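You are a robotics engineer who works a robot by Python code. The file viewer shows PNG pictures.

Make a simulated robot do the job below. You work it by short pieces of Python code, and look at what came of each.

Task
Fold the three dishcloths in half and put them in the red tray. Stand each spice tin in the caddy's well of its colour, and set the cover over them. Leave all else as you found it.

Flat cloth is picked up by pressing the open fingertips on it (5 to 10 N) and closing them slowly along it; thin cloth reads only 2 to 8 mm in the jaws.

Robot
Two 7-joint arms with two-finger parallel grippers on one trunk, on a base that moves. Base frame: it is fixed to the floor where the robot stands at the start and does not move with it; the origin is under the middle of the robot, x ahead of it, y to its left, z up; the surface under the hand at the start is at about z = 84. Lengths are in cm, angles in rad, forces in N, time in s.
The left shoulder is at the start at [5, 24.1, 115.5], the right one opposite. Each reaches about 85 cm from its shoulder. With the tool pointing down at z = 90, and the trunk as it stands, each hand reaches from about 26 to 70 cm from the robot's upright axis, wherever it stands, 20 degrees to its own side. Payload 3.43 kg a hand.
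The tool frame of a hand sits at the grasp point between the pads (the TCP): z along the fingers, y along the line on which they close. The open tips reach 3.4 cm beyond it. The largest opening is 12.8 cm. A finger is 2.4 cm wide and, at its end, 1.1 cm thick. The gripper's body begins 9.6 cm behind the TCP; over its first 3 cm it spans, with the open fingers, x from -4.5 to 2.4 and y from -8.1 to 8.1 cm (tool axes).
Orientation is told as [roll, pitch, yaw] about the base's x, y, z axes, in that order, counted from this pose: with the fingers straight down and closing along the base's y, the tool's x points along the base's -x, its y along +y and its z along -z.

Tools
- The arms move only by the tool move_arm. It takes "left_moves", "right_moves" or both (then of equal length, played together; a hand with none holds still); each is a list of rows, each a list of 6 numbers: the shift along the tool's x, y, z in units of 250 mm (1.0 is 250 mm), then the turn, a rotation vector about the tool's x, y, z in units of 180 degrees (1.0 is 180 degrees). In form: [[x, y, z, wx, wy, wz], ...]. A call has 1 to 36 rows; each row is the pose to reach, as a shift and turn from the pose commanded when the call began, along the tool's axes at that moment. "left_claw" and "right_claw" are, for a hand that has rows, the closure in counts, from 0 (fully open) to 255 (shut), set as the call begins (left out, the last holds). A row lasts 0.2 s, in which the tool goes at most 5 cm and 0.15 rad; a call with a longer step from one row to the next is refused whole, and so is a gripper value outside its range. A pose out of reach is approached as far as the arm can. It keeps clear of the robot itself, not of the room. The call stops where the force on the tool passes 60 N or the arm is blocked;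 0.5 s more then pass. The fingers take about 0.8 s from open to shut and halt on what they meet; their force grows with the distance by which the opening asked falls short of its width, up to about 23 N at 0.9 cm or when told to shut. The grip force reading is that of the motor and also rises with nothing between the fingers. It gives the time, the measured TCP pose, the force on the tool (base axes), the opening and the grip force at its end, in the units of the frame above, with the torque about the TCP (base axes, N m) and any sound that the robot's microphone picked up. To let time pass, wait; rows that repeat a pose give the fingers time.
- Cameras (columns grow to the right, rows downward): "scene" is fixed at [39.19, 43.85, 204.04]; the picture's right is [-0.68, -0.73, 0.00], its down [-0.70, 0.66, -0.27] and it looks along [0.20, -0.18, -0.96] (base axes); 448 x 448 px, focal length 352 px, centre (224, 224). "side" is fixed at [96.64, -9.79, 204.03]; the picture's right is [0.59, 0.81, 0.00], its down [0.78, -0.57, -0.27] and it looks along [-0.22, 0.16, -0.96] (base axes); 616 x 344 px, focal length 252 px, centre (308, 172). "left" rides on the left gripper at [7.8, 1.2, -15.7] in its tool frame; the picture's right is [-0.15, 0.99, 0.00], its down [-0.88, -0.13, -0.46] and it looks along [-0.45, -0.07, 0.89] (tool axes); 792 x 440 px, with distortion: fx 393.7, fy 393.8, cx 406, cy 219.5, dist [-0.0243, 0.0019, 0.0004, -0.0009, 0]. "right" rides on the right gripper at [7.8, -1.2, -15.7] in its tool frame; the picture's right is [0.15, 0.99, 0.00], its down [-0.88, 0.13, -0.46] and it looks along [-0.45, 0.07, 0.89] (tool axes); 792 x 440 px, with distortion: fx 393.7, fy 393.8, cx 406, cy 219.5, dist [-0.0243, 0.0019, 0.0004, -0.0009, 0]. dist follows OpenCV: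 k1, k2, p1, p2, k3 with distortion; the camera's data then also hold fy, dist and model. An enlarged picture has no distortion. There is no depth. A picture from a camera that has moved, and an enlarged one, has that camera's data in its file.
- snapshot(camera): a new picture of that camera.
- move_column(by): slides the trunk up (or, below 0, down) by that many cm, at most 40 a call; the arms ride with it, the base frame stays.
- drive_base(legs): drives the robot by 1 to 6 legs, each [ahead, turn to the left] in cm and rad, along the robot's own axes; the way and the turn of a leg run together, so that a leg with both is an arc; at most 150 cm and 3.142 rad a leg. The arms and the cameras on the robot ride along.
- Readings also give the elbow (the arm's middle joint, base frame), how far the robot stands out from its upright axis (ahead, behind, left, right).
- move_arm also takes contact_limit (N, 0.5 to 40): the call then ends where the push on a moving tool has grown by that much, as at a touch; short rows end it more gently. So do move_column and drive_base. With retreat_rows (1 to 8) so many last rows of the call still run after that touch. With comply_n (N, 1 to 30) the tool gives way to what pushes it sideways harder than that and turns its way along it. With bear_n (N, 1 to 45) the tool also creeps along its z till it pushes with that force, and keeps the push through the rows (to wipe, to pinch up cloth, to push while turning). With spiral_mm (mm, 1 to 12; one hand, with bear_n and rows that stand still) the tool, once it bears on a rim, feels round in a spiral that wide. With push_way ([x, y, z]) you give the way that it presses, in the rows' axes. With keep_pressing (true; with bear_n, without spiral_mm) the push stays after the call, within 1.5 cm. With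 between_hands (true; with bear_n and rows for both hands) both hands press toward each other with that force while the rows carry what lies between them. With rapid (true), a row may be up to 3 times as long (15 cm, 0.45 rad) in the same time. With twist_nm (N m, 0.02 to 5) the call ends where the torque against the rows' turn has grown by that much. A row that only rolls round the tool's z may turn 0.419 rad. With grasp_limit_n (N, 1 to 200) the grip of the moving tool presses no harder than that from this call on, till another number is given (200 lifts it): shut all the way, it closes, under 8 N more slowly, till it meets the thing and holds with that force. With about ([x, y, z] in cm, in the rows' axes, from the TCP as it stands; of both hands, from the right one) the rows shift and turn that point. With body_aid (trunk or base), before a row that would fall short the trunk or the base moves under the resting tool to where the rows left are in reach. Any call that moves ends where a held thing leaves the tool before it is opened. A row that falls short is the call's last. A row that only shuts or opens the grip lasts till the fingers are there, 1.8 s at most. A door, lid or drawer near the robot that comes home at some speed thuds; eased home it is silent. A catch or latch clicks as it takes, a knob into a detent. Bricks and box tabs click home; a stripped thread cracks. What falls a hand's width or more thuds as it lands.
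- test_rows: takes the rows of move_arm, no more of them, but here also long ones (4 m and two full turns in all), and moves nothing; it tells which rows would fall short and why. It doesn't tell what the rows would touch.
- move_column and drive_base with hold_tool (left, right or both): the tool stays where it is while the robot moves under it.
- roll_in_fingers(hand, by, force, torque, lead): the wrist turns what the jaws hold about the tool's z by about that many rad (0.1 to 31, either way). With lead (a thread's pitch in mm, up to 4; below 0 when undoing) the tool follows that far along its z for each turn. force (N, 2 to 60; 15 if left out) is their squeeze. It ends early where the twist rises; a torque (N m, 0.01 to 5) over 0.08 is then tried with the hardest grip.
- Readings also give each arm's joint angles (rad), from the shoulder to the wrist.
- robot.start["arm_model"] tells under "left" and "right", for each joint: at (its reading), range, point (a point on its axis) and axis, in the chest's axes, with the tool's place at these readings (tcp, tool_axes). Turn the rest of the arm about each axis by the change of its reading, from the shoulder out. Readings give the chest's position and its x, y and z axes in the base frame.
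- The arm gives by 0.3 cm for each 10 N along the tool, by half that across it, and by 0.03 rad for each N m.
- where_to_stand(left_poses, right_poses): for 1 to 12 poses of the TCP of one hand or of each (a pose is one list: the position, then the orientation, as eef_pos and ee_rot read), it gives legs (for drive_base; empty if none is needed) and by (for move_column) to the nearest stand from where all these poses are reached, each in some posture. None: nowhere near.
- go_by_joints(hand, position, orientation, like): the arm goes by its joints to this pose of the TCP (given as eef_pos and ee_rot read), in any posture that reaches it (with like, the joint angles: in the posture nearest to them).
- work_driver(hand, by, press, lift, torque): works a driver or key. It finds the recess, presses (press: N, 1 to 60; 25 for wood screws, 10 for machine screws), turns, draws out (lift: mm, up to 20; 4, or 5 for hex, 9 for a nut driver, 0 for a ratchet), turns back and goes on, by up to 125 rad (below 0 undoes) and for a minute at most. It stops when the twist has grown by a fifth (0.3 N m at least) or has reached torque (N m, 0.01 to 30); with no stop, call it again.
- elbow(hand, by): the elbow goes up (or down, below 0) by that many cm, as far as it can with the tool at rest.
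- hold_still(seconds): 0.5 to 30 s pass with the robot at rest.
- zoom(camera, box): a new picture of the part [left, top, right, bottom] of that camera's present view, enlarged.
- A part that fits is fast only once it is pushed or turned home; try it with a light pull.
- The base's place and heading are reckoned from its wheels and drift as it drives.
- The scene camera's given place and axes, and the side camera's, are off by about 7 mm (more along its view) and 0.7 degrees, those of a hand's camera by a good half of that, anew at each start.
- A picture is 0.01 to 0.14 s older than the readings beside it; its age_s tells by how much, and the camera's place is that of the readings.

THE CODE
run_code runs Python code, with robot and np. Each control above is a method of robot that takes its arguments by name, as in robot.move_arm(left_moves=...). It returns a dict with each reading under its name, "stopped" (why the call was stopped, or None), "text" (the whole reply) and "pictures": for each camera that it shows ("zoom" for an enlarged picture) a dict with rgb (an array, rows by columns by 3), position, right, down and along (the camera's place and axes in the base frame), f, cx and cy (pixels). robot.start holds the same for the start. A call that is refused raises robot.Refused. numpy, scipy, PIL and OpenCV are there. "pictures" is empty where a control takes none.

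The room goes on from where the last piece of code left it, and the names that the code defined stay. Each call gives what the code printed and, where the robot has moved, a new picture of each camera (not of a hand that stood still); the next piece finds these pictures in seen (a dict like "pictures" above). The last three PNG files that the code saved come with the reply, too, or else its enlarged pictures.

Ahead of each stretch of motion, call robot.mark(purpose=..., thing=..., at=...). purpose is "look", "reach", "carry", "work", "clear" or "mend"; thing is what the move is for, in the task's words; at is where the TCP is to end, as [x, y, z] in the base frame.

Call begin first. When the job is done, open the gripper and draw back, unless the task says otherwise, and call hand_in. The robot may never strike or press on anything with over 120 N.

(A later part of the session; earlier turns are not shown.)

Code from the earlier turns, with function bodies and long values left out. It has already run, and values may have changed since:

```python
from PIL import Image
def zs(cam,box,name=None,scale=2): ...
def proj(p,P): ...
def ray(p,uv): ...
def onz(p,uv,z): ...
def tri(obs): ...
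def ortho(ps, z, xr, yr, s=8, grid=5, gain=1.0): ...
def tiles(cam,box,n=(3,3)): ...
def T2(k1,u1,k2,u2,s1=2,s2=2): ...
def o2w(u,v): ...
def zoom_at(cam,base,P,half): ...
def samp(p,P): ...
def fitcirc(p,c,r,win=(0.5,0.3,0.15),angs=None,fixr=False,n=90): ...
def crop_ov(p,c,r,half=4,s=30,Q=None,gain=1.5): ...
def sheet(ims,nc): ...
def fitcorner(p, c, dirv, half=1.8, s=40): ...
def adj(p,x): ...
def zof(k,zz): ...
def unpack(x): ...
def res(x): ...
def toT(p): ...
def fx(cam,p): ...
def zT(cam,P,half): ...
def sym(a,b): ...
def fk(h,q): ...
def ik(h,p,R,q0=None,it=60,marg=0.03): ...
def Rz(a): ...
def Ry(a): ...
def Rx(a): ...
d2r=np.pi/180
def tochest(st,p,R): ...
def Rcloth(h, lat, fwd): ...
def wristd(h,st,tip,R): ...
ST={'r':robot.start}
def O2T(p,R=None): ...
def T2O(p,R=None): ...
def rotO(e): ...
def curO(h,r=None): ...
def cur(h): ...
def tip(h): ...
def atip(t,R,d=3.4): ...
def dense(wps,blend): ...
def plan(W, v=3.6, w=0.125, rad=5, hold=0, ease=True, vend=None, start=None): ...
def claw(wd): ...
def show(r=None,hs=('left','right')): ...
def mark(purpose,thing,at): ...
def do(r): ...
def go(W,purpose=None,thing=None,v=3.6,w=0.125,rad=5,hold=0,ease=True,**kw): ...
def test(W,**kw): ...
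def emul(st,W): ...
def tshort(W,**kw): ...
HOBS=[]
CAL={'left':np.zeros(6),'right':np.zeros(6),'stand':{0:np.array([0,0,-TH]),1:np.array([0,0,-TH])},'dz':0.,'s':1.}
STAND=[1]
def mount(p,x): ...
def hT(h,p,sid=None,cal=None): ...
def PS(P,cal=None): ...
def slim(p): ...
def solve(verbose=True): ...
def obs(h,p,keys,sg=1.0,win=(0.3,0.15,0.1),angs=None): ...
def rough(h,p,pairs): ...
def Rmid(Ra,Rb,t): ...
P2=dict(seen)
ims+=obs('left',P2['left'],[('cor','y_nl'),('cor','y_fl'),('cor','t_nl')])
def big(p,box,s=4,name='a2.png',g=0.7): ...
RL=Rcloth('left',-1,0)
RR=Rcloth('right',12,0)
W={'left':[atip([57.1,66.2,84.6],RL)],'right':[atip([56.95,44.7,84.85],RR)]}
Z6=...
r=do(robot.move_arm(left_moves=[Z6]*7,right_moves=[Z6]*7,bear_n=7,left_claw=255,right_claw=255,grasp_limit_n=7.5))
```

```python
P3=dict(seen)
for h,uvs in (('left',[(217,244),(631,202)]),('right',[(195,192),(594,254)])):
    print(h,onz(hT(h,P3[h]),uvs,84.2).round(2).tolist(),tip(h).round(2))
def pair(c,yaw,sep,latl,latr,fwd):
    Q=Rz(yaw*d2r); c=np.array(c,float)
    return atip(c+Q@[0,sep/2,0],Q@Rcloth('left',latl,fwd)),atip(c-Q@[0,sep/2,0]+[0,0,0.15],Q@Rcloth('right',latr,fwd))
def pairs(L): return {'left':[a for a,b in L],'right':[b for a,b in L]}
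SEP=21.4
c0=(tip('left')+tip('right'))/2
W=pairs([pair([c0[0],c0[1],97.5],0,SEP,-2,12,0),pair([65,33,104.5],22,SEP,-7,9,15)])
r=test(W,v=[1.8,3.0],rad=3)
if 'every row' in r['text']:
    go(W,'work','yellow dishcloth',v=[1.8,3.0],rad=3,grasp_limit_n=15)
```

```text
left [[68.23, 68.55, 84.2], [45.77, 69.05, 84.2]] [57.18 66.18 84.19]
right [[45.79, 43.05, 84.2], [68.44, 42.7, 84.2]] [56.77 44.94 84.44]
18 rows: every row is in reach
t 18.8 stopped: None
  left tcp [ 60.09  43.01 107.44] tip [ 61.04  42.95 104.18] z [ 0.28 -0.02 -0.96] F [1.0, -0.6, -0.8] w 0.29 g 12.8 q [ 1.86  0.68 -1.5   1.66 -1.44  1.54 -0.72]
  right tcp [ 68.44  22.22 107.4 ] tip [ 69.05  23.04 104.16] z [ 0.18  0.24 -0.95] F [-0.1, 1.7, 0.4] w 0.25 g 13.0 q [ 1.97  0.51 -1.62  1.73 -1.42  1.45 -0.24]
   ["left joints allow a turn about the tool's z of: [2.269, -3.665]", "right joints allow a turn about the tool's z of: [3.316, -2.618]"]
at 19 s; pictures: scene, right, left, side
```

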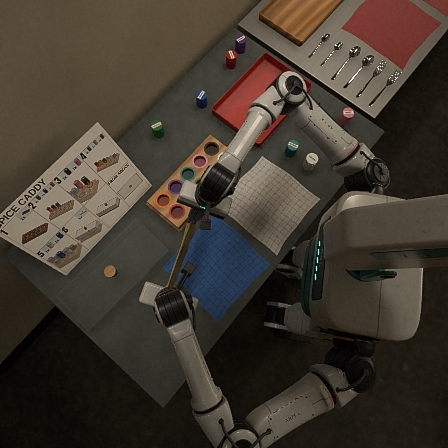

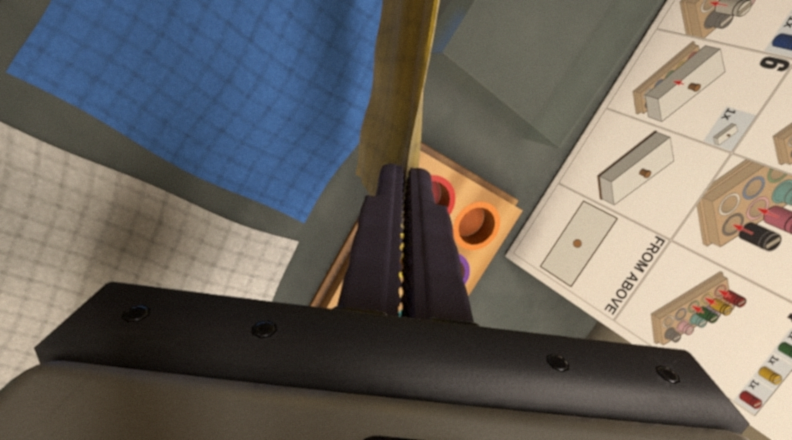

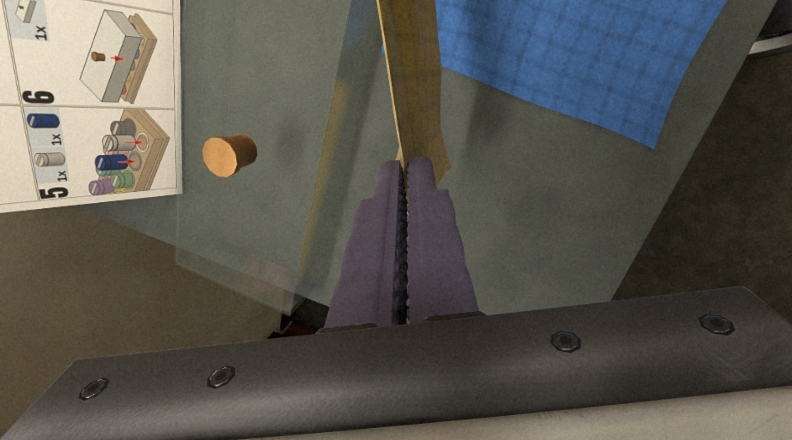

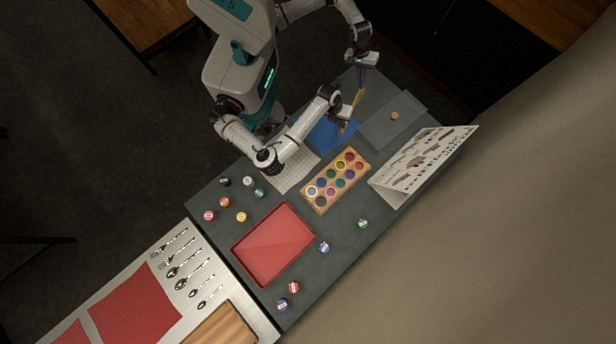

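```python
P4=dict(seen)
ims=obs('right',P4['right'],[('cor','w_fl'),('cor','b_fr'),('well','orange')])
ims+=obs('left',P4['left'],[('cor','b_nl')])
solve()
mark('carry','yellow dishcloth',(73,-4,107.5))
r=do(robot.drive_base(legs=[[0,-0.77]])); show(); print(r['robot x, y, heading'],r['chest position'])
STAND[0]=2; CAL['stand'][2]=CAL['stand'][1].copy()
```

```text
right ('cor', 'w_fl') [0.04 0.01] 0.1 0
right ('cor', 'b_fr') [ 0.03 -0.06] 0.1 0
right ('well', 'orange') [-0.03 -0.05] 2.81 0.02
left ('cor', 'b_nl') [-0.14  0.03] 0.1 0
left [-0.01  0.24  0.76] [-0.04 -0.12 -0.31] sd [0.1  0.13 0.25]
right [ 0.1   0.05 -0.49] [ 0.2   0.09 -0.38] sd [0.1  0.12 0.26]
dz 0.14 +- 0.27 s 0.9983 stand {0: ([-0.19, 0.19], np.float64(-0.16)), 1: ([0.19, 0.23], np.float64(0.08))} sd [0.069 0.088 0.001]
rms 0.27 worst [('left', 1, ('cor', 'b_nl'), [-0.9, -0.5]), ('right', 1, ('cor', 'b_nl'), [0.1, 1.0]), ('right', 0, ('cor', 'w_nr'), [-0.3, -0.6]), ('right', 1, ('cor', 'w_fl'), [-0.6, 0.1])]
t 21.5 stopped: None
  left tcp [ 76.14   5.8  107.51] tip [ 76.77   5.08 104.25] z [ 0.18 -0.21 -0.96] F [-0.7, -2.6, -0.2] w 0.29 g 13.0 q [ 1.86  0.69 -1.5   1.65 -1.44  1.53 -0.72]
  right tcp [ 67.58 -15.01 107.52] tip [ 68.59 -14.85 104.28] z [ 0.3   0.05 -0.95] F [0.5, 1.2, 0.0] w 0.25 g 13.0 q [ 1.97  0.51 -1.62  1.73 -1.42  1.45 -0.24]
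[20.98, 6.89, -0.149] [21.16, 6.9, 115.53]
at 22 s; pictures: scene, right, left, side
```

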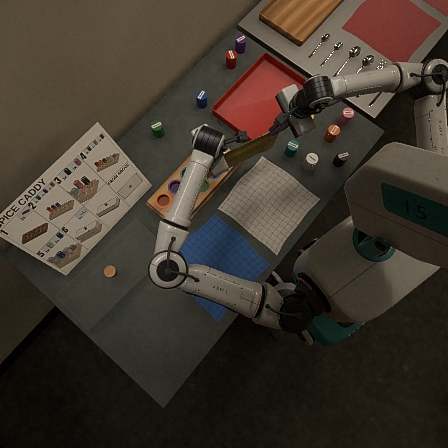

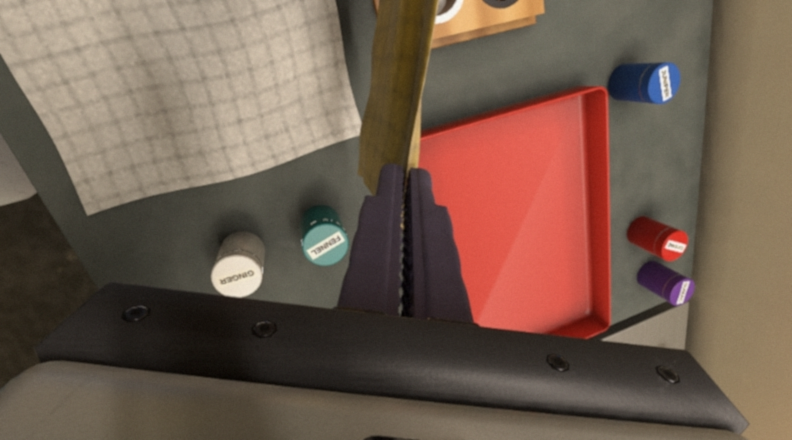

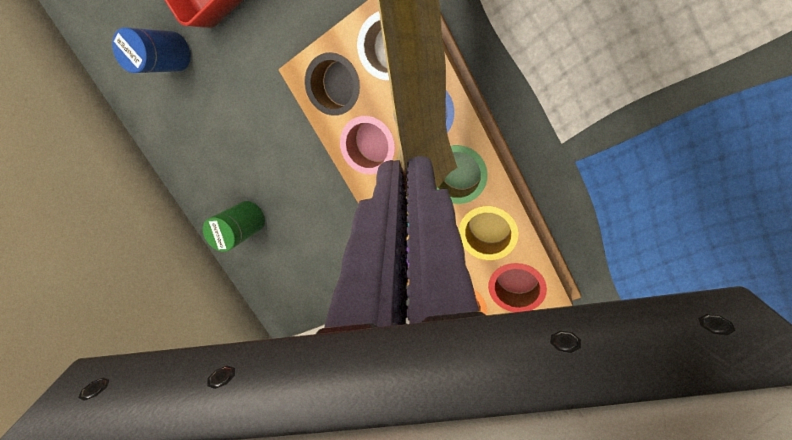

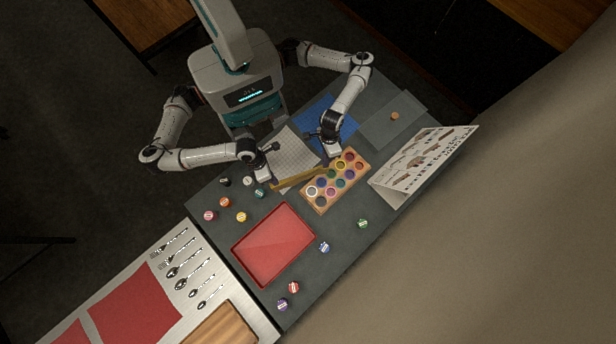

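```python
P5=dict(seen); n0=len(HOBS)
rough('right',P5['right'],[(('cor','w_nr'),(87,214)),(('tin','white'),(237,273)),(('tin','teal'),(325,243))])
rough('left',P5['left'],[(('cor','w_fl'),(562,143)),(('cor','b_fr'),(576,162)),(('well','black'),(332,84)),(('well','red'),(518,288))])
solve(False); del HOBS[n0:]
ims=obs('right',P5['right'],[('cor','w_nr'),('tin','white'),('tin','teal'),('tin','blue'),('tin','red')],win=(0.2,0.12,0.1))
ims+=obs('left',P5['left'],[('cor','w_fl'),('cor','b_fr'),('well','black'),('well','pink'),('well','yellow'),('well','red'),('tin','blue'),('tin','green')],win=(0.2,0.12,0.1))
solve(); sheet(ims,7).save('a1.png'); show()
VT=-32.75
W=pairs([pair([89,VT+1,103],-2,SEP,-10,5,42),pair([92.7,VT,96.6],0,SEP,-10,5,48)])
r=test(W,v=[3.0,1.8],rad=5)
if 'every row' in r['text']:
    go(W,'carry','yellow dishcloth',v=[3.0,1.8],rad=5)
```

```text
right ('cor', 'w_nr') [ 0.01 -0.1 ] 0.1 0
right ('tin', 'white') [ 0.04 -0.11] 2.12 0.01
right ('tin', 'teal') [ 0.02 -0.07] 2.05 0.01
right ('tin', 'blue') [ 0.05 -0.15] 2.11 0.02
right ('tin', 'red') [-0.09 -0.15] 2.12 0.018
left ('cor', 'w_fl') [ 0.04 -0.07] 0.1 0
left ('cor', 'b_fr') [ 0.03 -0.07] 0.1 0
left ('well', 'black') [-0.02 -0.06] 2.78 0.01
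left ('well', 'pink') [ 0.01 -0.07] 2.8 0.012
left ('well', 'yellow') [ 0.03 -0.07] 2.8 0.012
left ('well', 'red') [ 0.04 -0.09] 2.79 0.011
left ('tin', 'blue') [-0.03 -0.04] 2.11 0.016
left ('tin', 'green') [-0.01 -0.07] 2.12 0.02
left [-0.02  0.23  0.76] [-0.06 -0.12 -0.33] sd [0.08 0.12 0.24]
right [ 0.1   0.05 -0.49] [ 0.2   0.09 -0.41] sd [0.08 0.11 0.25]
dz 0.15 +- 0.26 s 0.9982 stand {0: ([-0.18, 0.21], np.float64(-0.18)), 1: ([0.18, 0.24], np.float64(0.07)), 2: ([0.27, 0.34], np.float64(-0.12))} sd [0.071 0.145 0.002]
rms 0.25 worst [('left', 1, ('cor', 'b_nl'), [-0.8, -0.5]), ('right', 1, ('cor', 'b_nl'), [0.3, 0.9]), ('right', 2, ('tin', 'red'), [0.5, -0.3]), ('right', 0, ('cor', 'w_nr'), [-0.3, -0.5])]
t 21.5 stopped: None
  left tcp [ 76.24   5.64 107.52] tip [ 76.87   4.92 104.26] z [ 0.18 -0.21 -0.96] F [-0.7, -2.6, -0.2] w 0.29 g 13.0 q [ 1.86  0.69 -1.5   1.65 -1.44  1.53 -0.72]
  right tcp [ 67.61 -15.14 107.53] tip [ 68.62 -14.98 104.29] z [ 0.3   0.05 -0.95] F [0.5, 1.2, 0.0] w 0.25 g 13.0 q [ 1.97  0.51 -1.62  1.73 -1.42  1.45 -0.24]
17 rows: every row is in reach
t 26.6 stopped: None
  left tcp [ 90.21 -21.54  98.81] tip [ 92.69 -22.14  96.56] z [ 0.73 -0.17 -0.66] F [-1.8, -1.8, -1.0] w 0.29 g 13.5 q [ 1.62 -0.28 -1.79  0.62 -2.12  1.02 -0.25]
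  right tcp [ 90.15 -43.82  98.93] tip [ 92.66 -43.55  96.66] z [ 0.74  0.08 -0.67] F [-0.8, 1.6, 1.6] w 0.25 g 13.1 q [ 1.52  0.57 -1.48  0.76 -1.44  0.76 -1.77]
   ["left joints allow a turn about the tool's z of: [2.793, -3.316]", "right joints allow a turn about the tool's z of: [4.887, -1.222]"]
at 27 s; pictures: scene, right, left, side, a1.png
```

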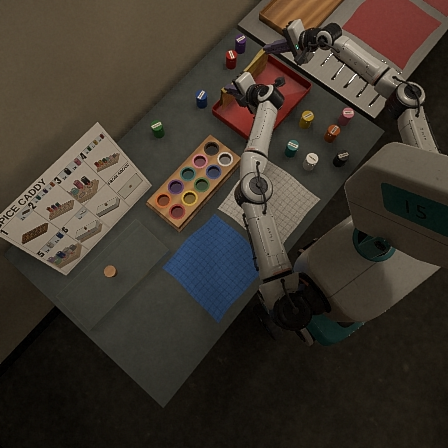

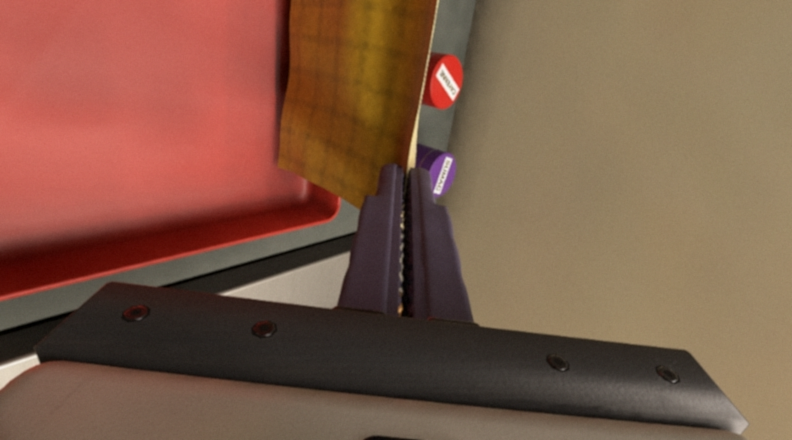

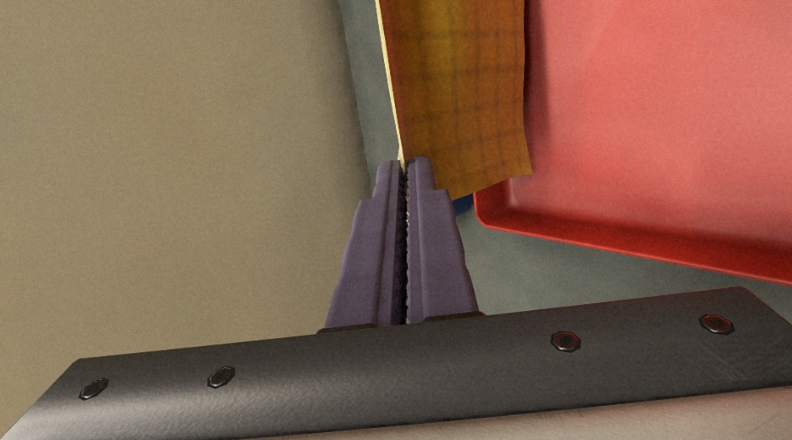

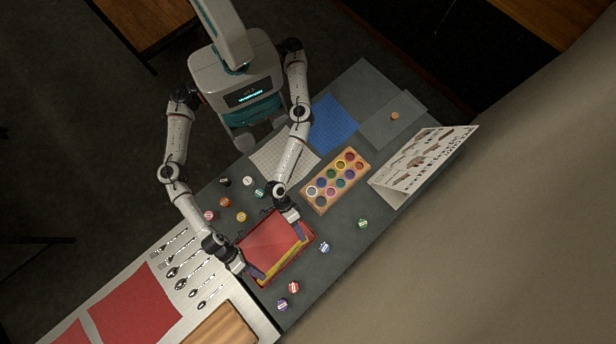

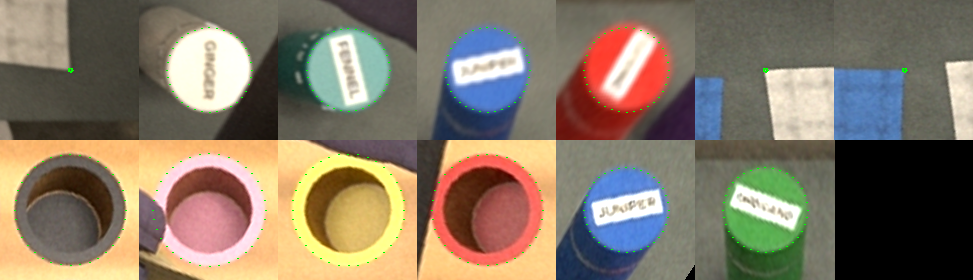

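```python
P6=dict(seen)
def view(cam,P,half,name=None,s=2,g=0.75):
    p=zT(cam,P,half); im=Image.fromarray((255*(p['rgb']/255)**g).astype(np.uint8)); im=im.resize((int(im.width*s),int(im.height*s)),Image.LANCZOS)
    if name: im.save(name)
    return p
pa=view('scene',(90,-32,90),55,'a1.png'); pb=view('side',(90,-32,90),45,'a2.png')
for h,uv in (('left',(532,175)),('right',(279,167))):
    print(h,[onz(hT(h,P6[h]),uv,z).round(1).tolist() for z in (84.5,85.5,86.5)])
```

```text
left [[93.5, -19.5, 84.5], [92.9, -19.8, 85.5], [92.2, -20.1, 86.5]]
right [[93.0, -45.9, 84.5], [92.3, -45.5, 85.5], [91.7, -45.2, 86.5]]
at 27 s; pictures: a1.png, a2.png
```

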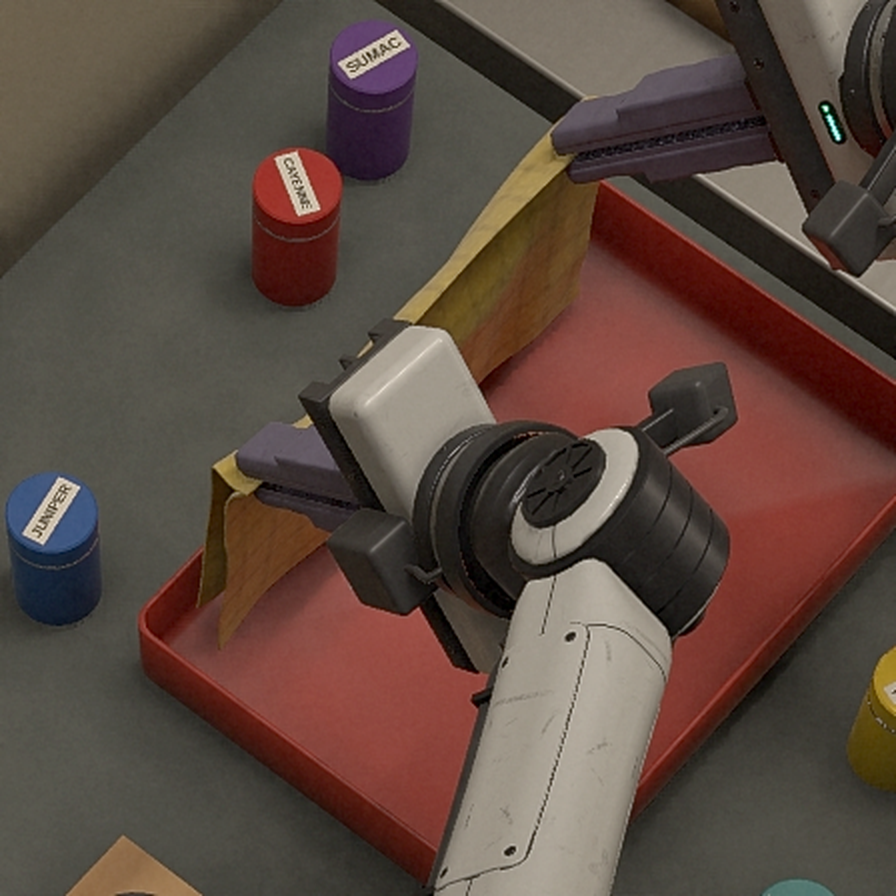

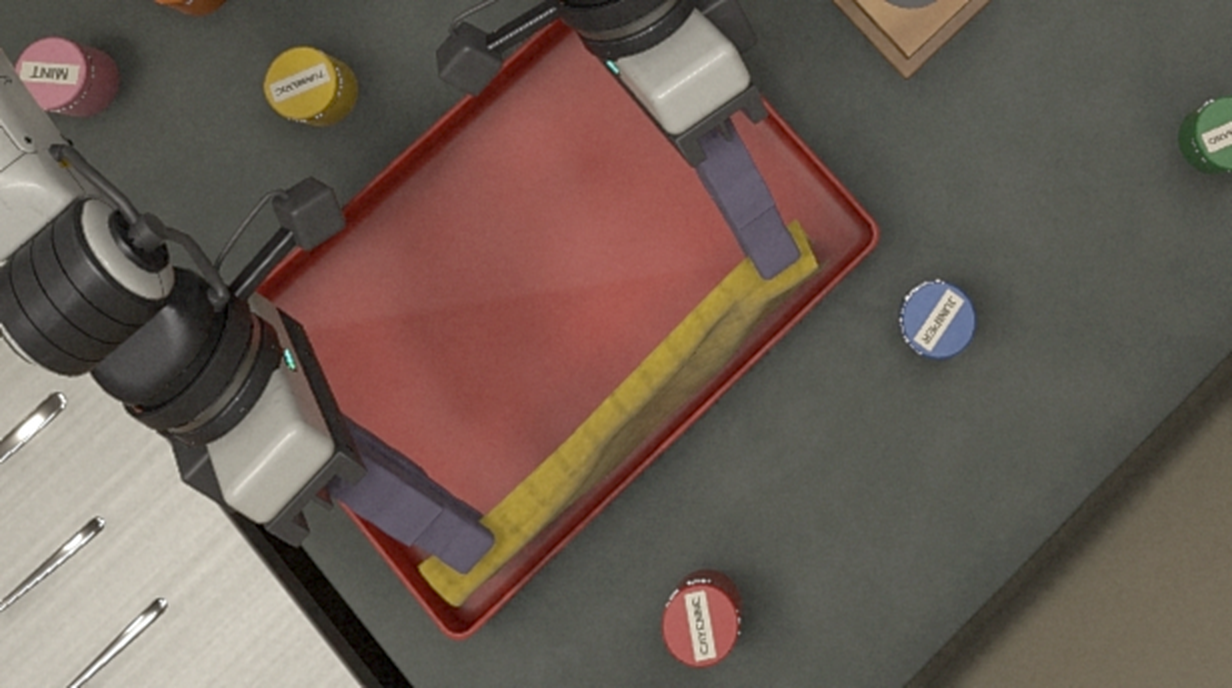

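```python
W=pairs([pair([91.8,VT,95.3],0,SEP,-10,5,47),pair([88.8,VT,94.0],0,SEP,-10,5,44),pair([80.4,VT,85.7],0,SEP,-8,5,28)])
r=test(W,v=1.3,rad=2)
if 'every row' in r['text']:
    go(W,'carry','yellow dishcloth',v=1.3,rad=2)
    pa=view('scene',(86,-32,86),55,'a1.png'); pb=view('side',(86,-32,86),45,'a2.png')
```

```text
14 rows: every row is in reach
t 30.4 stopped: None
  left tcp [ 78.82 -21.61  88.67] tip [ 80.41 -22.1   85.71] z [ 0.47 -0.14 -0.87] F [0.5, -0.4, -0.6] w 0.29 g 13.1 q [ 1.52 -0.22 -1.75  0.87 -1.98  1.19 -0.12]
  right tcp [ 78.81 -43.68  88.92] tip [ 80.39 -43.37  85.93] z [ 0.47  0.09 -0.88] F [0.7, -0.1, 0.4] w 0.25 g 13.4 q [ 1.48  0.78 -1.61  1.1  -1.51  0.96 -1.56]
   ["left joints allow a turn about the tool's z of: [2.793, -3.316]", "right joints allow a turn about the tool's z of: [4.538, -1.396]"]
at 30 s; pictures: scene, right, left, side, a1.png, a2.png
```

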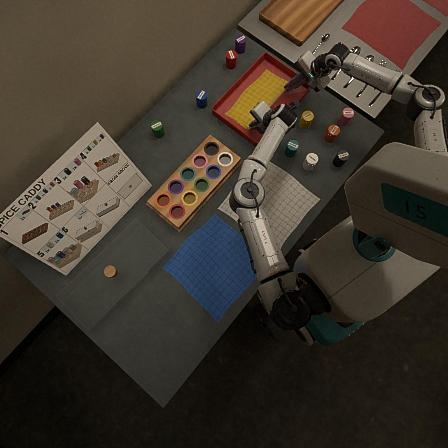

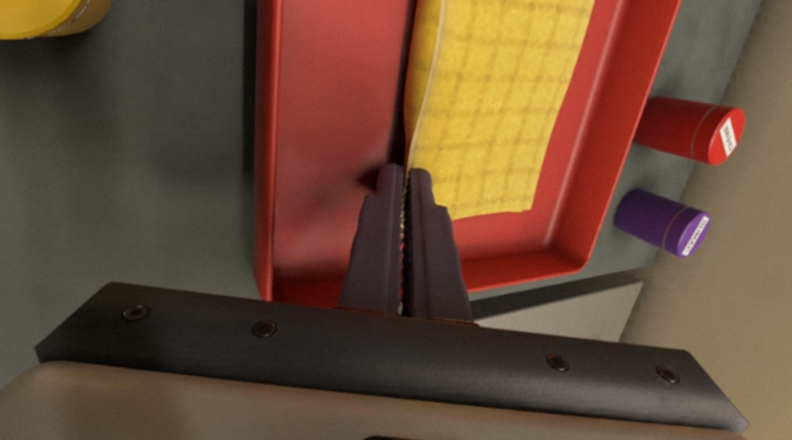

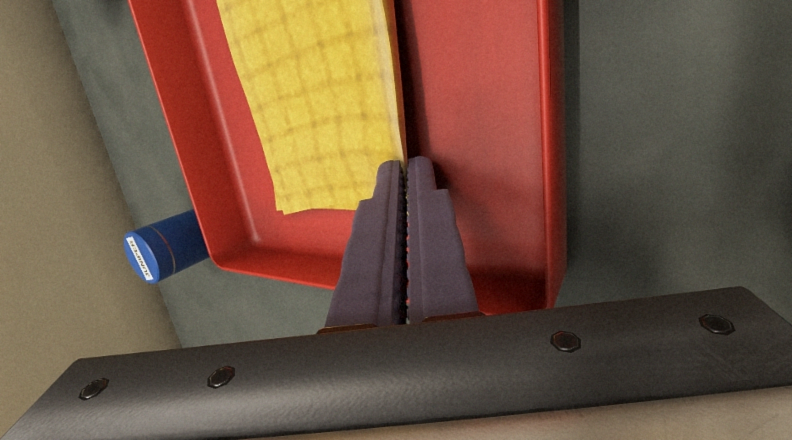

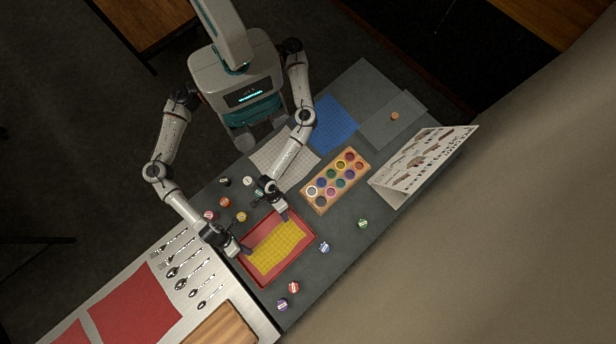

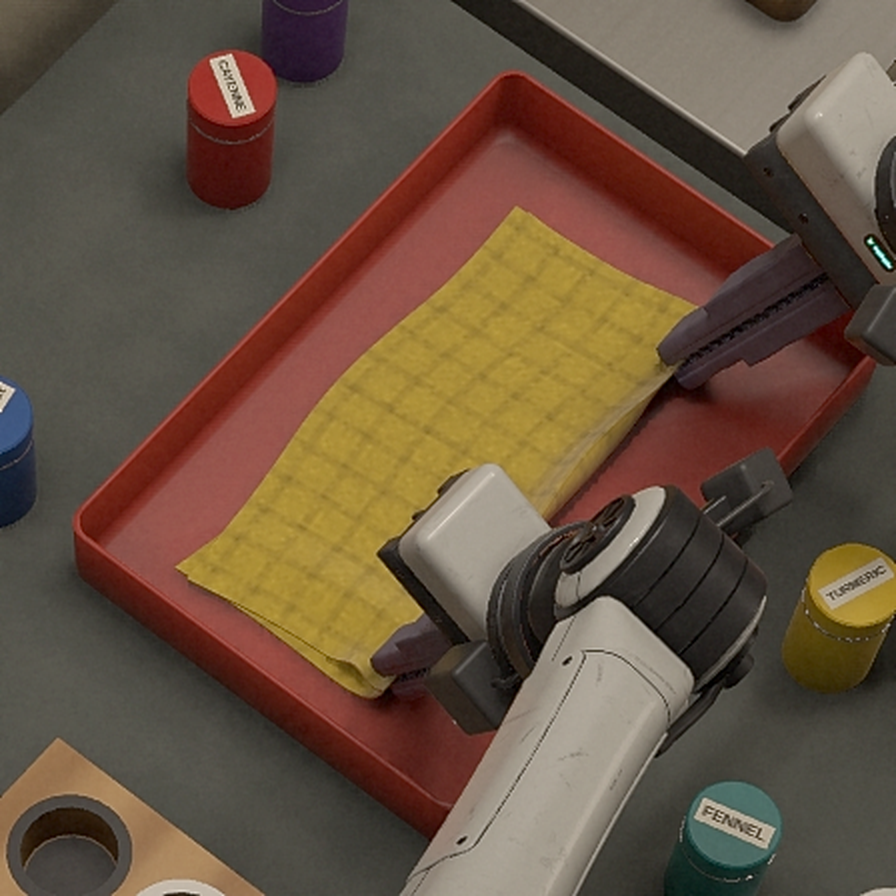

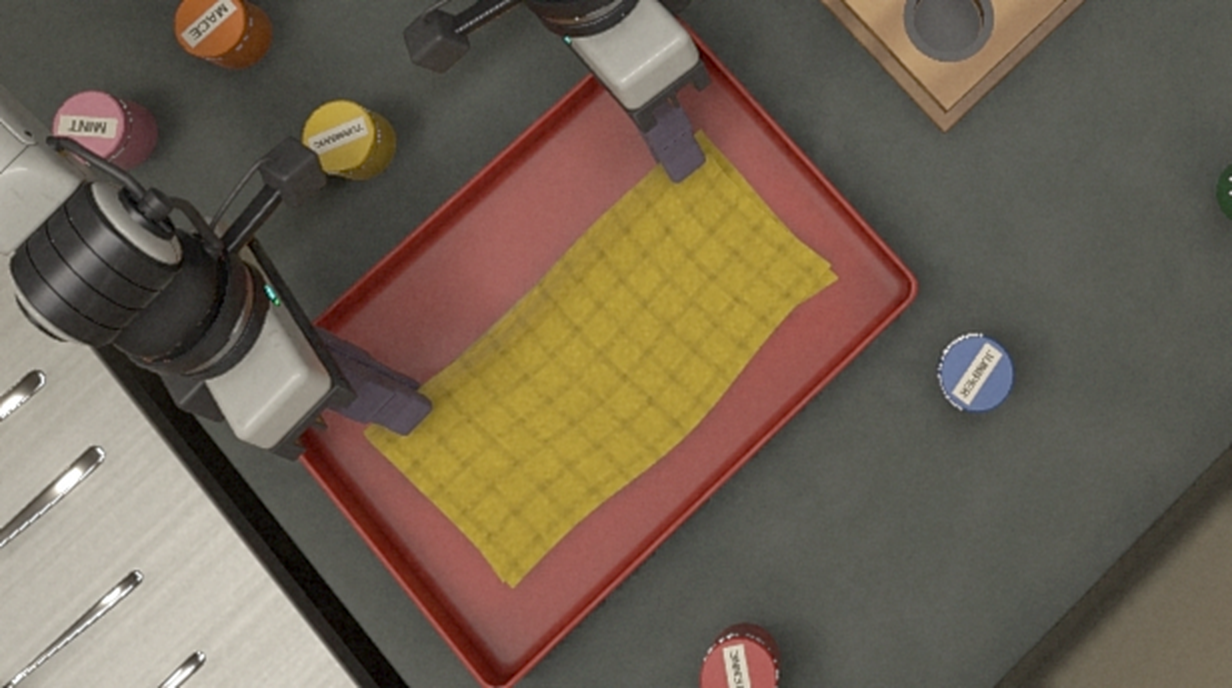

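```python
def release_cloth(name,u,z,top=9):
    W=pairs([pair([u-0.2,VT,z+0.35],0,SEP,-8,5,28),pair([u-2.4,VT,z+2.4],0,SEP,-8,5,27),pair([u-4.5,VT+1.5,z+top],0,SEP,-8,5,22)])
    return go(W,'clear',name,v=[0.15,1.2,2.6],rad=[0.1,2,2],left_claw=claw(2.5),right_claw=claw(2.5))
release_cloth('yellow dishcloth',80.4,85.7)
pa=view('scene',(86,-32,86),55,'a1.png'); pb=view('side',(86,-32,86),45,'a2.png')
```

```text
t 32.9 stopped: None
  left tcp [ 74.67 -20.09  97.85] tip [ 75.92 -20.55  94.72] z [ 0.37 -0.14 -0.92] F [-1.2, -1.0, -1.4] w 2.48 g 0.0 q [ 1.68 -0.14 -1.6   1.06 -1.82  1.41 -0.1 ]
  right tcp [ 74.62 -42.27  97.99] tip [ 75.9  -41.97  94.85] z [ 0.37  0.09 -0.92] F [0.9, 0.2, -0.2] w 2.45 g 0.1 q [ 1.69  0.85 -1.63  1.27 -1.47  1.23 -1.44]
   ["left joints allow a turn about the tool's z of: [2.793, -3.142]", "right joints allow a turn about the tool's z of: [4.363, -1.571]"]
at 33 s; pictures: scene, right, left, side, a1.png, a2.png
```

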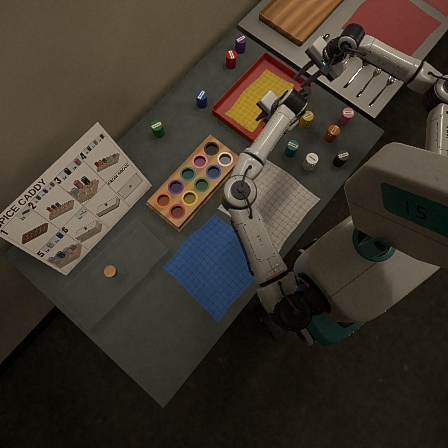

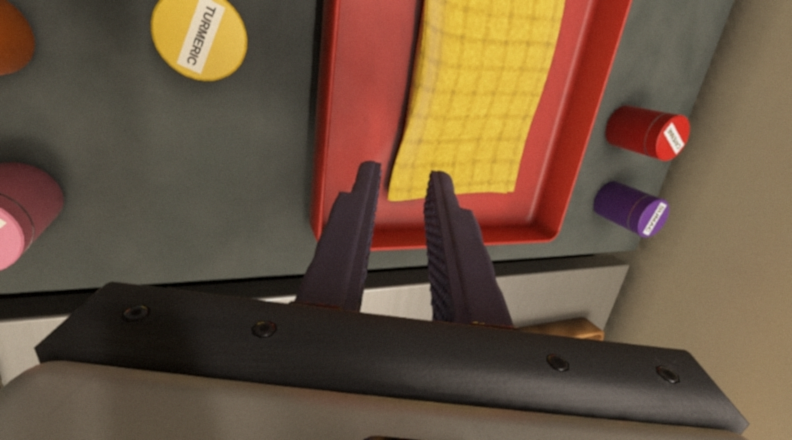

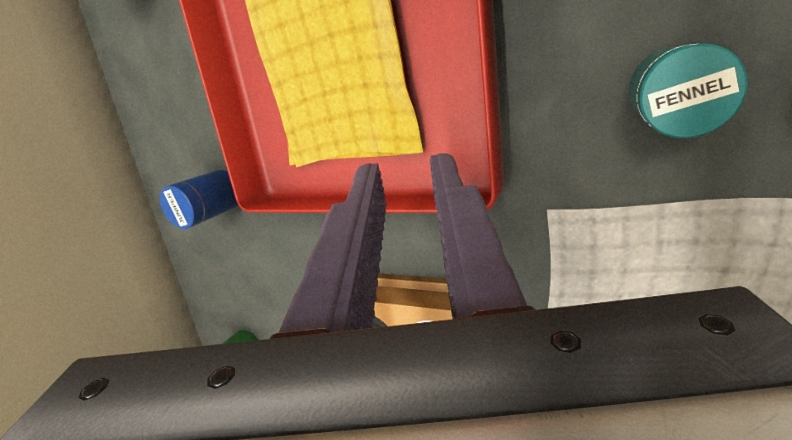

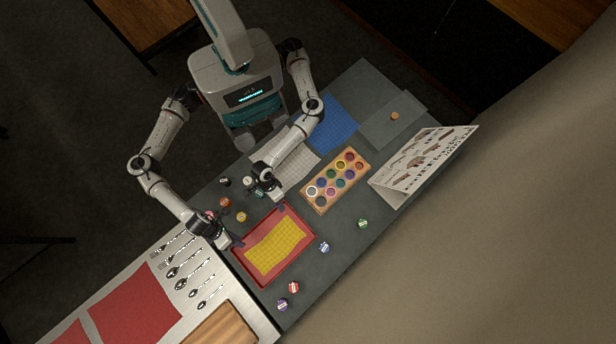

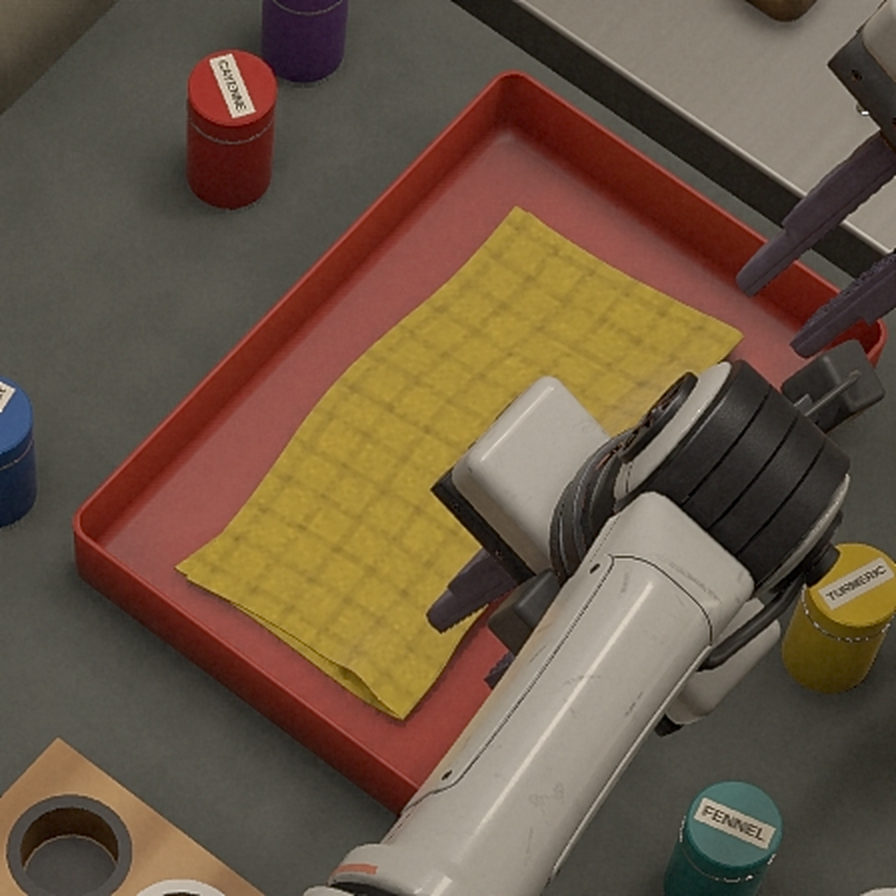

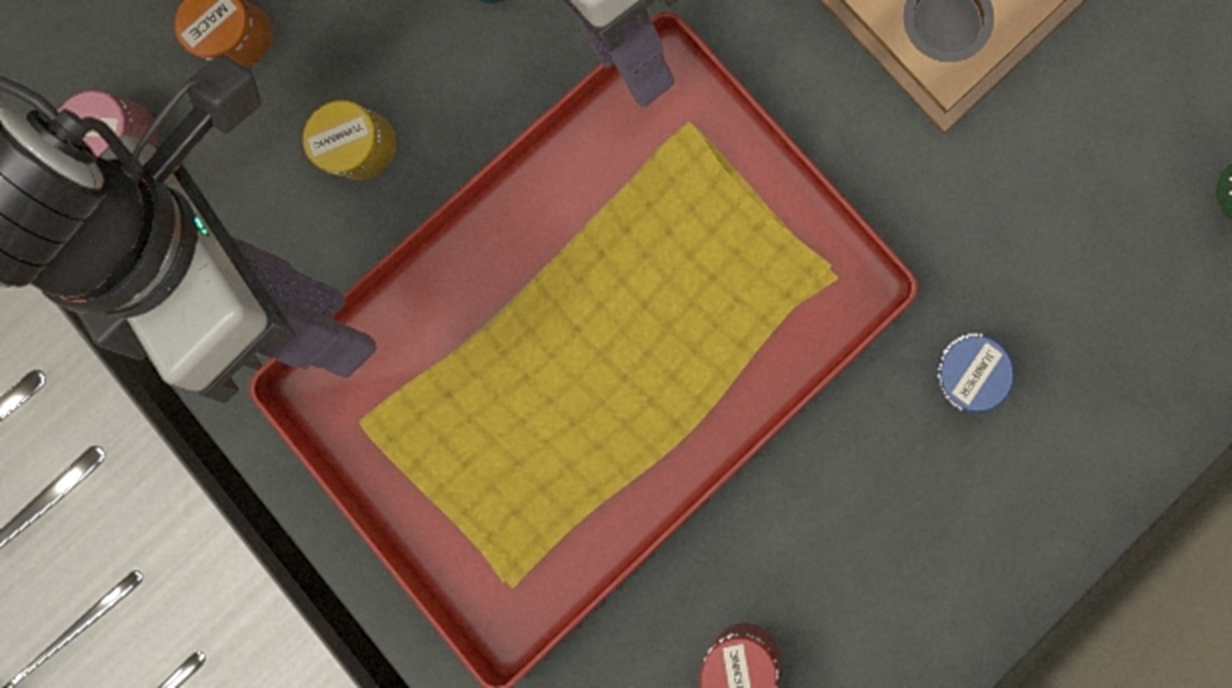

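```python
P7=dict(seen)
ims=obs('right',P7['right'],[('tin','yellow')],win=(0.2,0.12,0.1))+obs('left',P7['left'],[('tin','teal'),('cor','w_fr')],win=(0.2,0.12,0.1)); solve()
def pinch_reach(name,c,yaw,via):
    W=pairs(via+[pair([c[0]+1,c[1]-1.5,91.5],yaw,SEP,-6,8,2),pair([c[0],c[1],84.7],yaw,SEP,-6,8,0)])
    r=test(W,v=[4]*len(via)+[4,1.8],rad=5)
    if 'every row' not in r['text']: return False
    go(W,'reach',name,v=[4]*len(via)+[4,1.8],rad=5,left_claw=claw(5),right_claw=claw(5))
    do(robot.move_arm(left_moves=[Z6]*3,right_moves=[Z6]*3,bear_n=7)); show(); return True
pinch_reach('blue dishcloth',(57.02,26.3),-3.5,[pair([66,-8,98],-2,SEP,-7,6,10)])
```

```text
right ('tin', 'yellow') [ 0.01 -0.02] 2.1 0.01
left ('tin', 'teal') [-0.02  0.06] 2.1 0.018
left ('cor', 'w_fr') [-0.05  0.02] 0.1 0
left [-0.05  0.2   0.71] [-0.11 -0.09 -0.32] sd [0.08 0.11 0.2 ]
right [ 0.1   0.05 -0.54] [ 0.18  0.09 -0.4 ] sd [0.07 0.1  0.21]
dz 0.1 +- 0.21 s 0.998 stand {0: ([-0.16, 0.21], np.float64(-0.17)), 1: ([0.2, 0.23], np.float64(0.08)), 2: ([0.28, 0.31], np.float64(-0.11))} sd [0.066 0.124 0.001]
rms 0.28 worst [('right', 1, ('cor', 'b_nl'), [0.3, 1.1]), ('left', 1, ('cor', 'b_nl'), [-0.9, -0.5]), ('left', 1, ('cor', 'y_nl'), [0.6, 0.5]), ('left', 2, ('cor', 'w_fr'), [-0.7, -0.0])]
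21 rows: every row is in reach
t 37.4 stopped: None
  left tcp [57.56 37.3  87.97] tip [57.56 36.94 84.59] z [-0.   -0.1  -0.99] F [-0.3, -0.5, 1.1] w 4.97 g 0.1 q [ 1.5   1.88 -1.68  2.32 -1.59  1.36 -0.93]
  right tcp [56.22 15.16 88.26] tip [56.26 15.62 84.89] z [ 0.01  0.14 -0.99] F [0.5, 0.7, 2.1] w 4.97 g 0.1 q [ 1.65 -0.29 -1.76  1.48 -1.48  1.23 -0.03]
   ["left joints allow a turn about the tool's z of: [1.92, -3.84]", "right joints allow a turn about the tool's z of: [2.618, -2.967]"]
t 38.2 stopped: None
  left tcp [57.57 37.3  87.76] tip [57.57 36.95 84.38] z [-0.   -0.1  -0.99] F [-0.7, -0.2, 5.1] w 4.97 g 0.3 q [ 1.5   1.88 -1.68  2.32 -1.6   1.35 -0.93]
  right tcp [56.19 15.16 87.93] tip [56.23 15.62 84.56] z [ 0.01  0.14 -0.99] F [0.6, 0.7, 2.4] w 4.97 g 0.1 q [ 1.64 -0.29 -1.76  1.48 -1.48  1.23 -0.03]
   ["left joints allow a turn about the tool's z of: [2.094, -3.84]", "right joints allow a turn about the tool's z of: [2.618, -2.967]"]
at 38 s; pictures: scene, right, left, side
```

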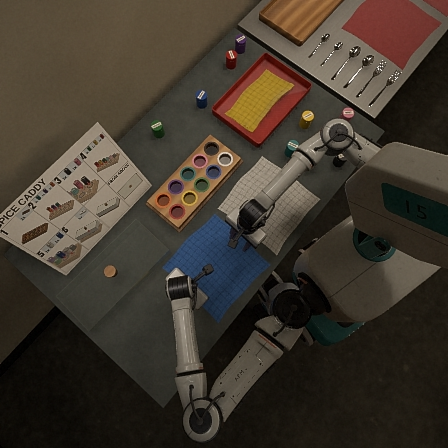

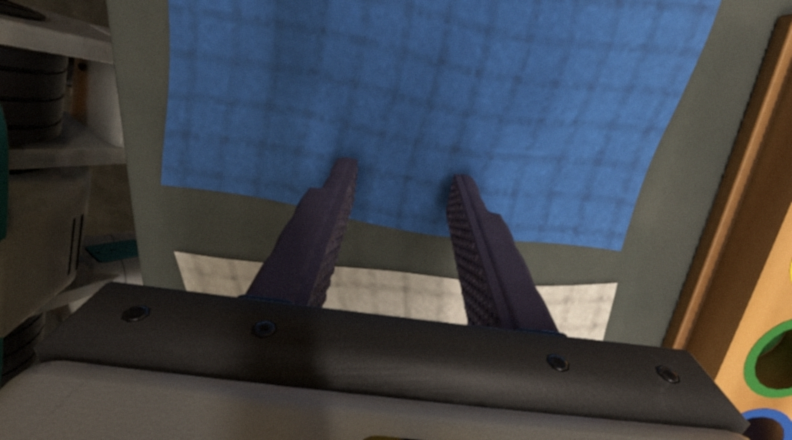

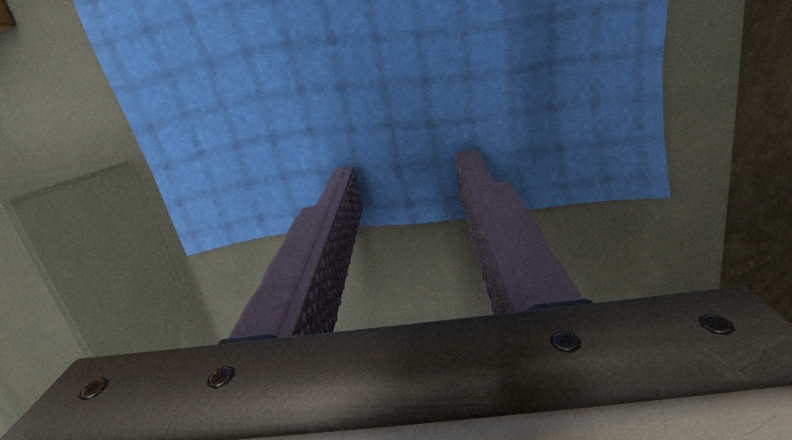

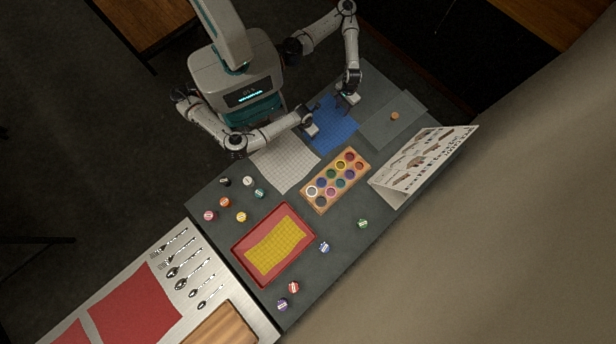

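```python
P8=dict(seen)
ims=obs('right',P8['right'],[('cor','b_nr'),('cor','b_fr'),('cor','w_nl'),('cor','w_fl')])+obs('left',P8['left'],[('cor','b_nl'),('cor','b_fl')]); solve()
mark('work','blue dishcloth',cur('right')[0])
do(robot.move_arm(left_moves=[Z6]*3,right_moves=[Z6]*3,bear_n=7)); show()
if min(ST['r']['left_force'][2],ST['r']['right_force'][2])>4.5:
    do(robot.move_arm(left_moves=[Z6]*3,right_moves=[Z6]*3,bear_n=7,left_claw=255,right_claw=255,grasp_limit_n=7.5)); show()
```

```text
right ('cor', 'b_nr') [0.11 0.04] 0.1 0
right ('cor', 'b_fr') [0.03 0.01] 0.1 0
right ('cor', 'w_nl') [0.11 0.08] 0.1 0
right ('cor', 'w_fl') [0.04 0.02] 0.1 0
left ('cor', 'b_nl') [0.03 0.03] 0.1 0
left ('cor', 'b_fl') [0.   0.01] 0.1 0
left [-0.07  0.18  0.76] [-0.12 -0.08 -0.31] sd [0.07 0.09 0.14]
right [ 0.08  0.05 -0.49] [ 0.22  0.1  -0.4 ] sd [0.07 0.08 0.15]
dz 0.17 +- 0.17 s 0.9983 stand {0: ([-0.18, 0.21], np.float64(-0.17)), 1: ([0.19, 0.24], np.float64(0.08)), 2: ([0.25, 0.27], np.float64(-0.08))} sd [0.039 0.08  0.001]
rms 0.32 worst [('right', 1, ('cor', 'b_nl'), [0.8, 1.1]), ('right', 2, ('cor', 'w_nl'), [-0.8, 0.6]), ('left', 1, ('cor', 'b_nl'), [-0.7, -0.6]), ('right', 2, ('cor', 'b_nr'), [-0.9, 0.1])]
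t 39.0 stopped: None
  left tcp [57.53 37.28 87.83] tip [57.52 36.93 84.45] z [-0.   -0.1  -0.99] F [-0.9, -0.3, 5.3] w 4.97 g 0.6 q [ 1.49  1.87 -1.68  2.32 -1.6   1.35 -0.93]
  right tcp [56.2  15.18 87.87] tip [56.23 15.65 84.51] z [ 0.01  0.14 -0.99] F [0.8, 0.0, 7.7] w 4.97 g 0.4 q [ 1.64 -0.29 -1.77  1.47 -1.48  1.23 -0.03]
   ["left joints allow a turn about the tool's z of: [2.094, -3.84]", "right joints allow a turn about the tool's z of: [2.443, -2.967]"]
t 44.4 stopped: None
  left tcp [57.56 37.19 87.82] tip [57.57 36.83 84.44] z [ 0.   -0.11 -0.99] F [-1.7, -1.3, 6.6] w 0.29 g 7.3 q [ 1.48  1.87 -1.68  2.32 -1.6   1.35 -0.93]
  right tcp [56.13 15.21 87.87] tip [56.16 15.68 84.51] z [ 0.01  0.14 -0.99] F [0.0, 1.1, 6.0] w 0.29 g 7.5 q [ 1.64 -0.29 -1.77  1.48 -1.48  1.22 -0.03]
   ["left joints allow a turn about the tool's z of: [2.094, -3.84]", "right joints allow a turn about the tool's z of: [2.443, -2.967]"]
at 44 s; pictures: scene, right, left, side
```

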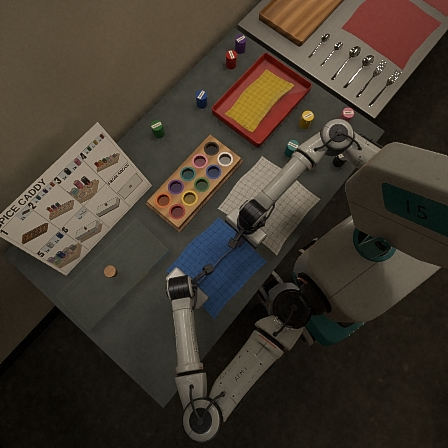

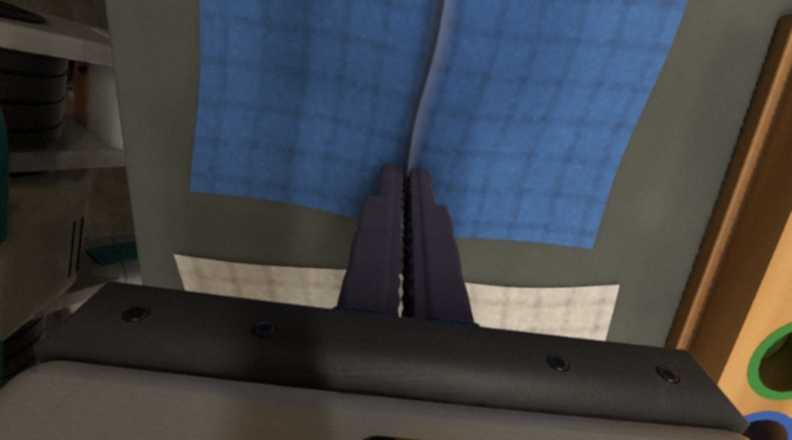

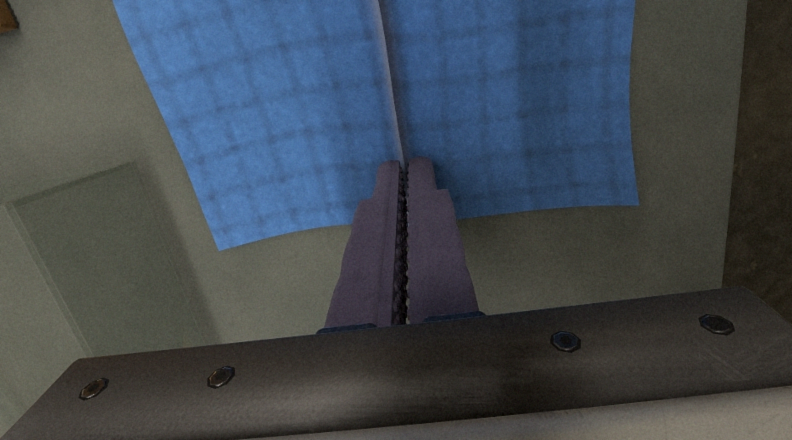

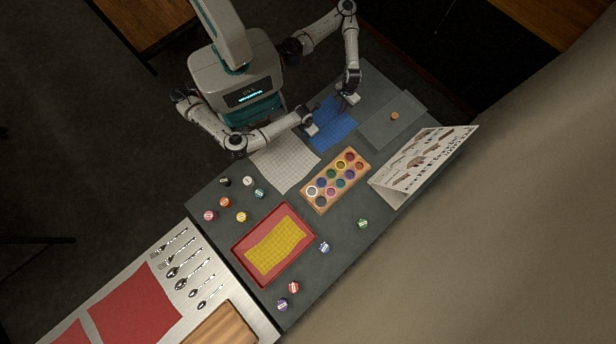

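```python
def lift_carry(name,yaw,via,u,z):
    c0=(tip('left')+tip('right'))/2
    W=pairs([pair([c0[0],c0[1],98.5],yaw,SEP,-6,8,0)]+via+[pair([u-3,VT+1,103.5],0,SEP,-10,5,38),pair([u,VT,z],0,SEP,-10,5,43)])
    vv=[1.8]+[3.4]*len(via)+[3.4,1.6]
    r=test(W,v=vv,rad=[2.5,6,4,4])
    if 'every row' not in r['text']: return False
    mark('work',name,W['right'][0][0])
    go(W,'carry',name,v=vv,rad=[2.5,6,4,4],grasp_limit_n=15); return True
if lift_carry('blue dishcloth',-3.5,[pair([64,14,104],-3,SEP,-7,7,10)],91.0,97.2):
    pa=view('scene',(90,-32,90),55,'a1.png'); pb=view('side',(90,-32,90),45,'a2.png')
```

```text
33 rows: every row is in reach
t 51.5 stopped: None
  left tcp [ 88.87 -21.42  99.08] tip [ 91.14 -22.01  96.62] z [ 0.67 -0.17 -0.72] F [-2.6, -2.3, -0.3] w 0.25 g 13.4 q [ 1.6  -0.27 -1.62  0.62 -2.15  1.11 -0.34]
  right tcp [ 88.79 -43.7   99.57] tip [ 91.1  -43.42  97.09] z [ 0.68  0.08 -0.73] F [-1.1, 1.4, 0.6] w 0.29 g 13.6 q [ 1.52  0.56 -1.4   0.75 -1.53  0.91 -1.74]
   ["left joints allow a turn about the tool's z of: [2.618, -3.491]", "right joints allow a turn about the tool's z of: [4.712, -1.222]"]
at 52 s; pictures: scene, right, left, side, a1.png, a2.png
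```

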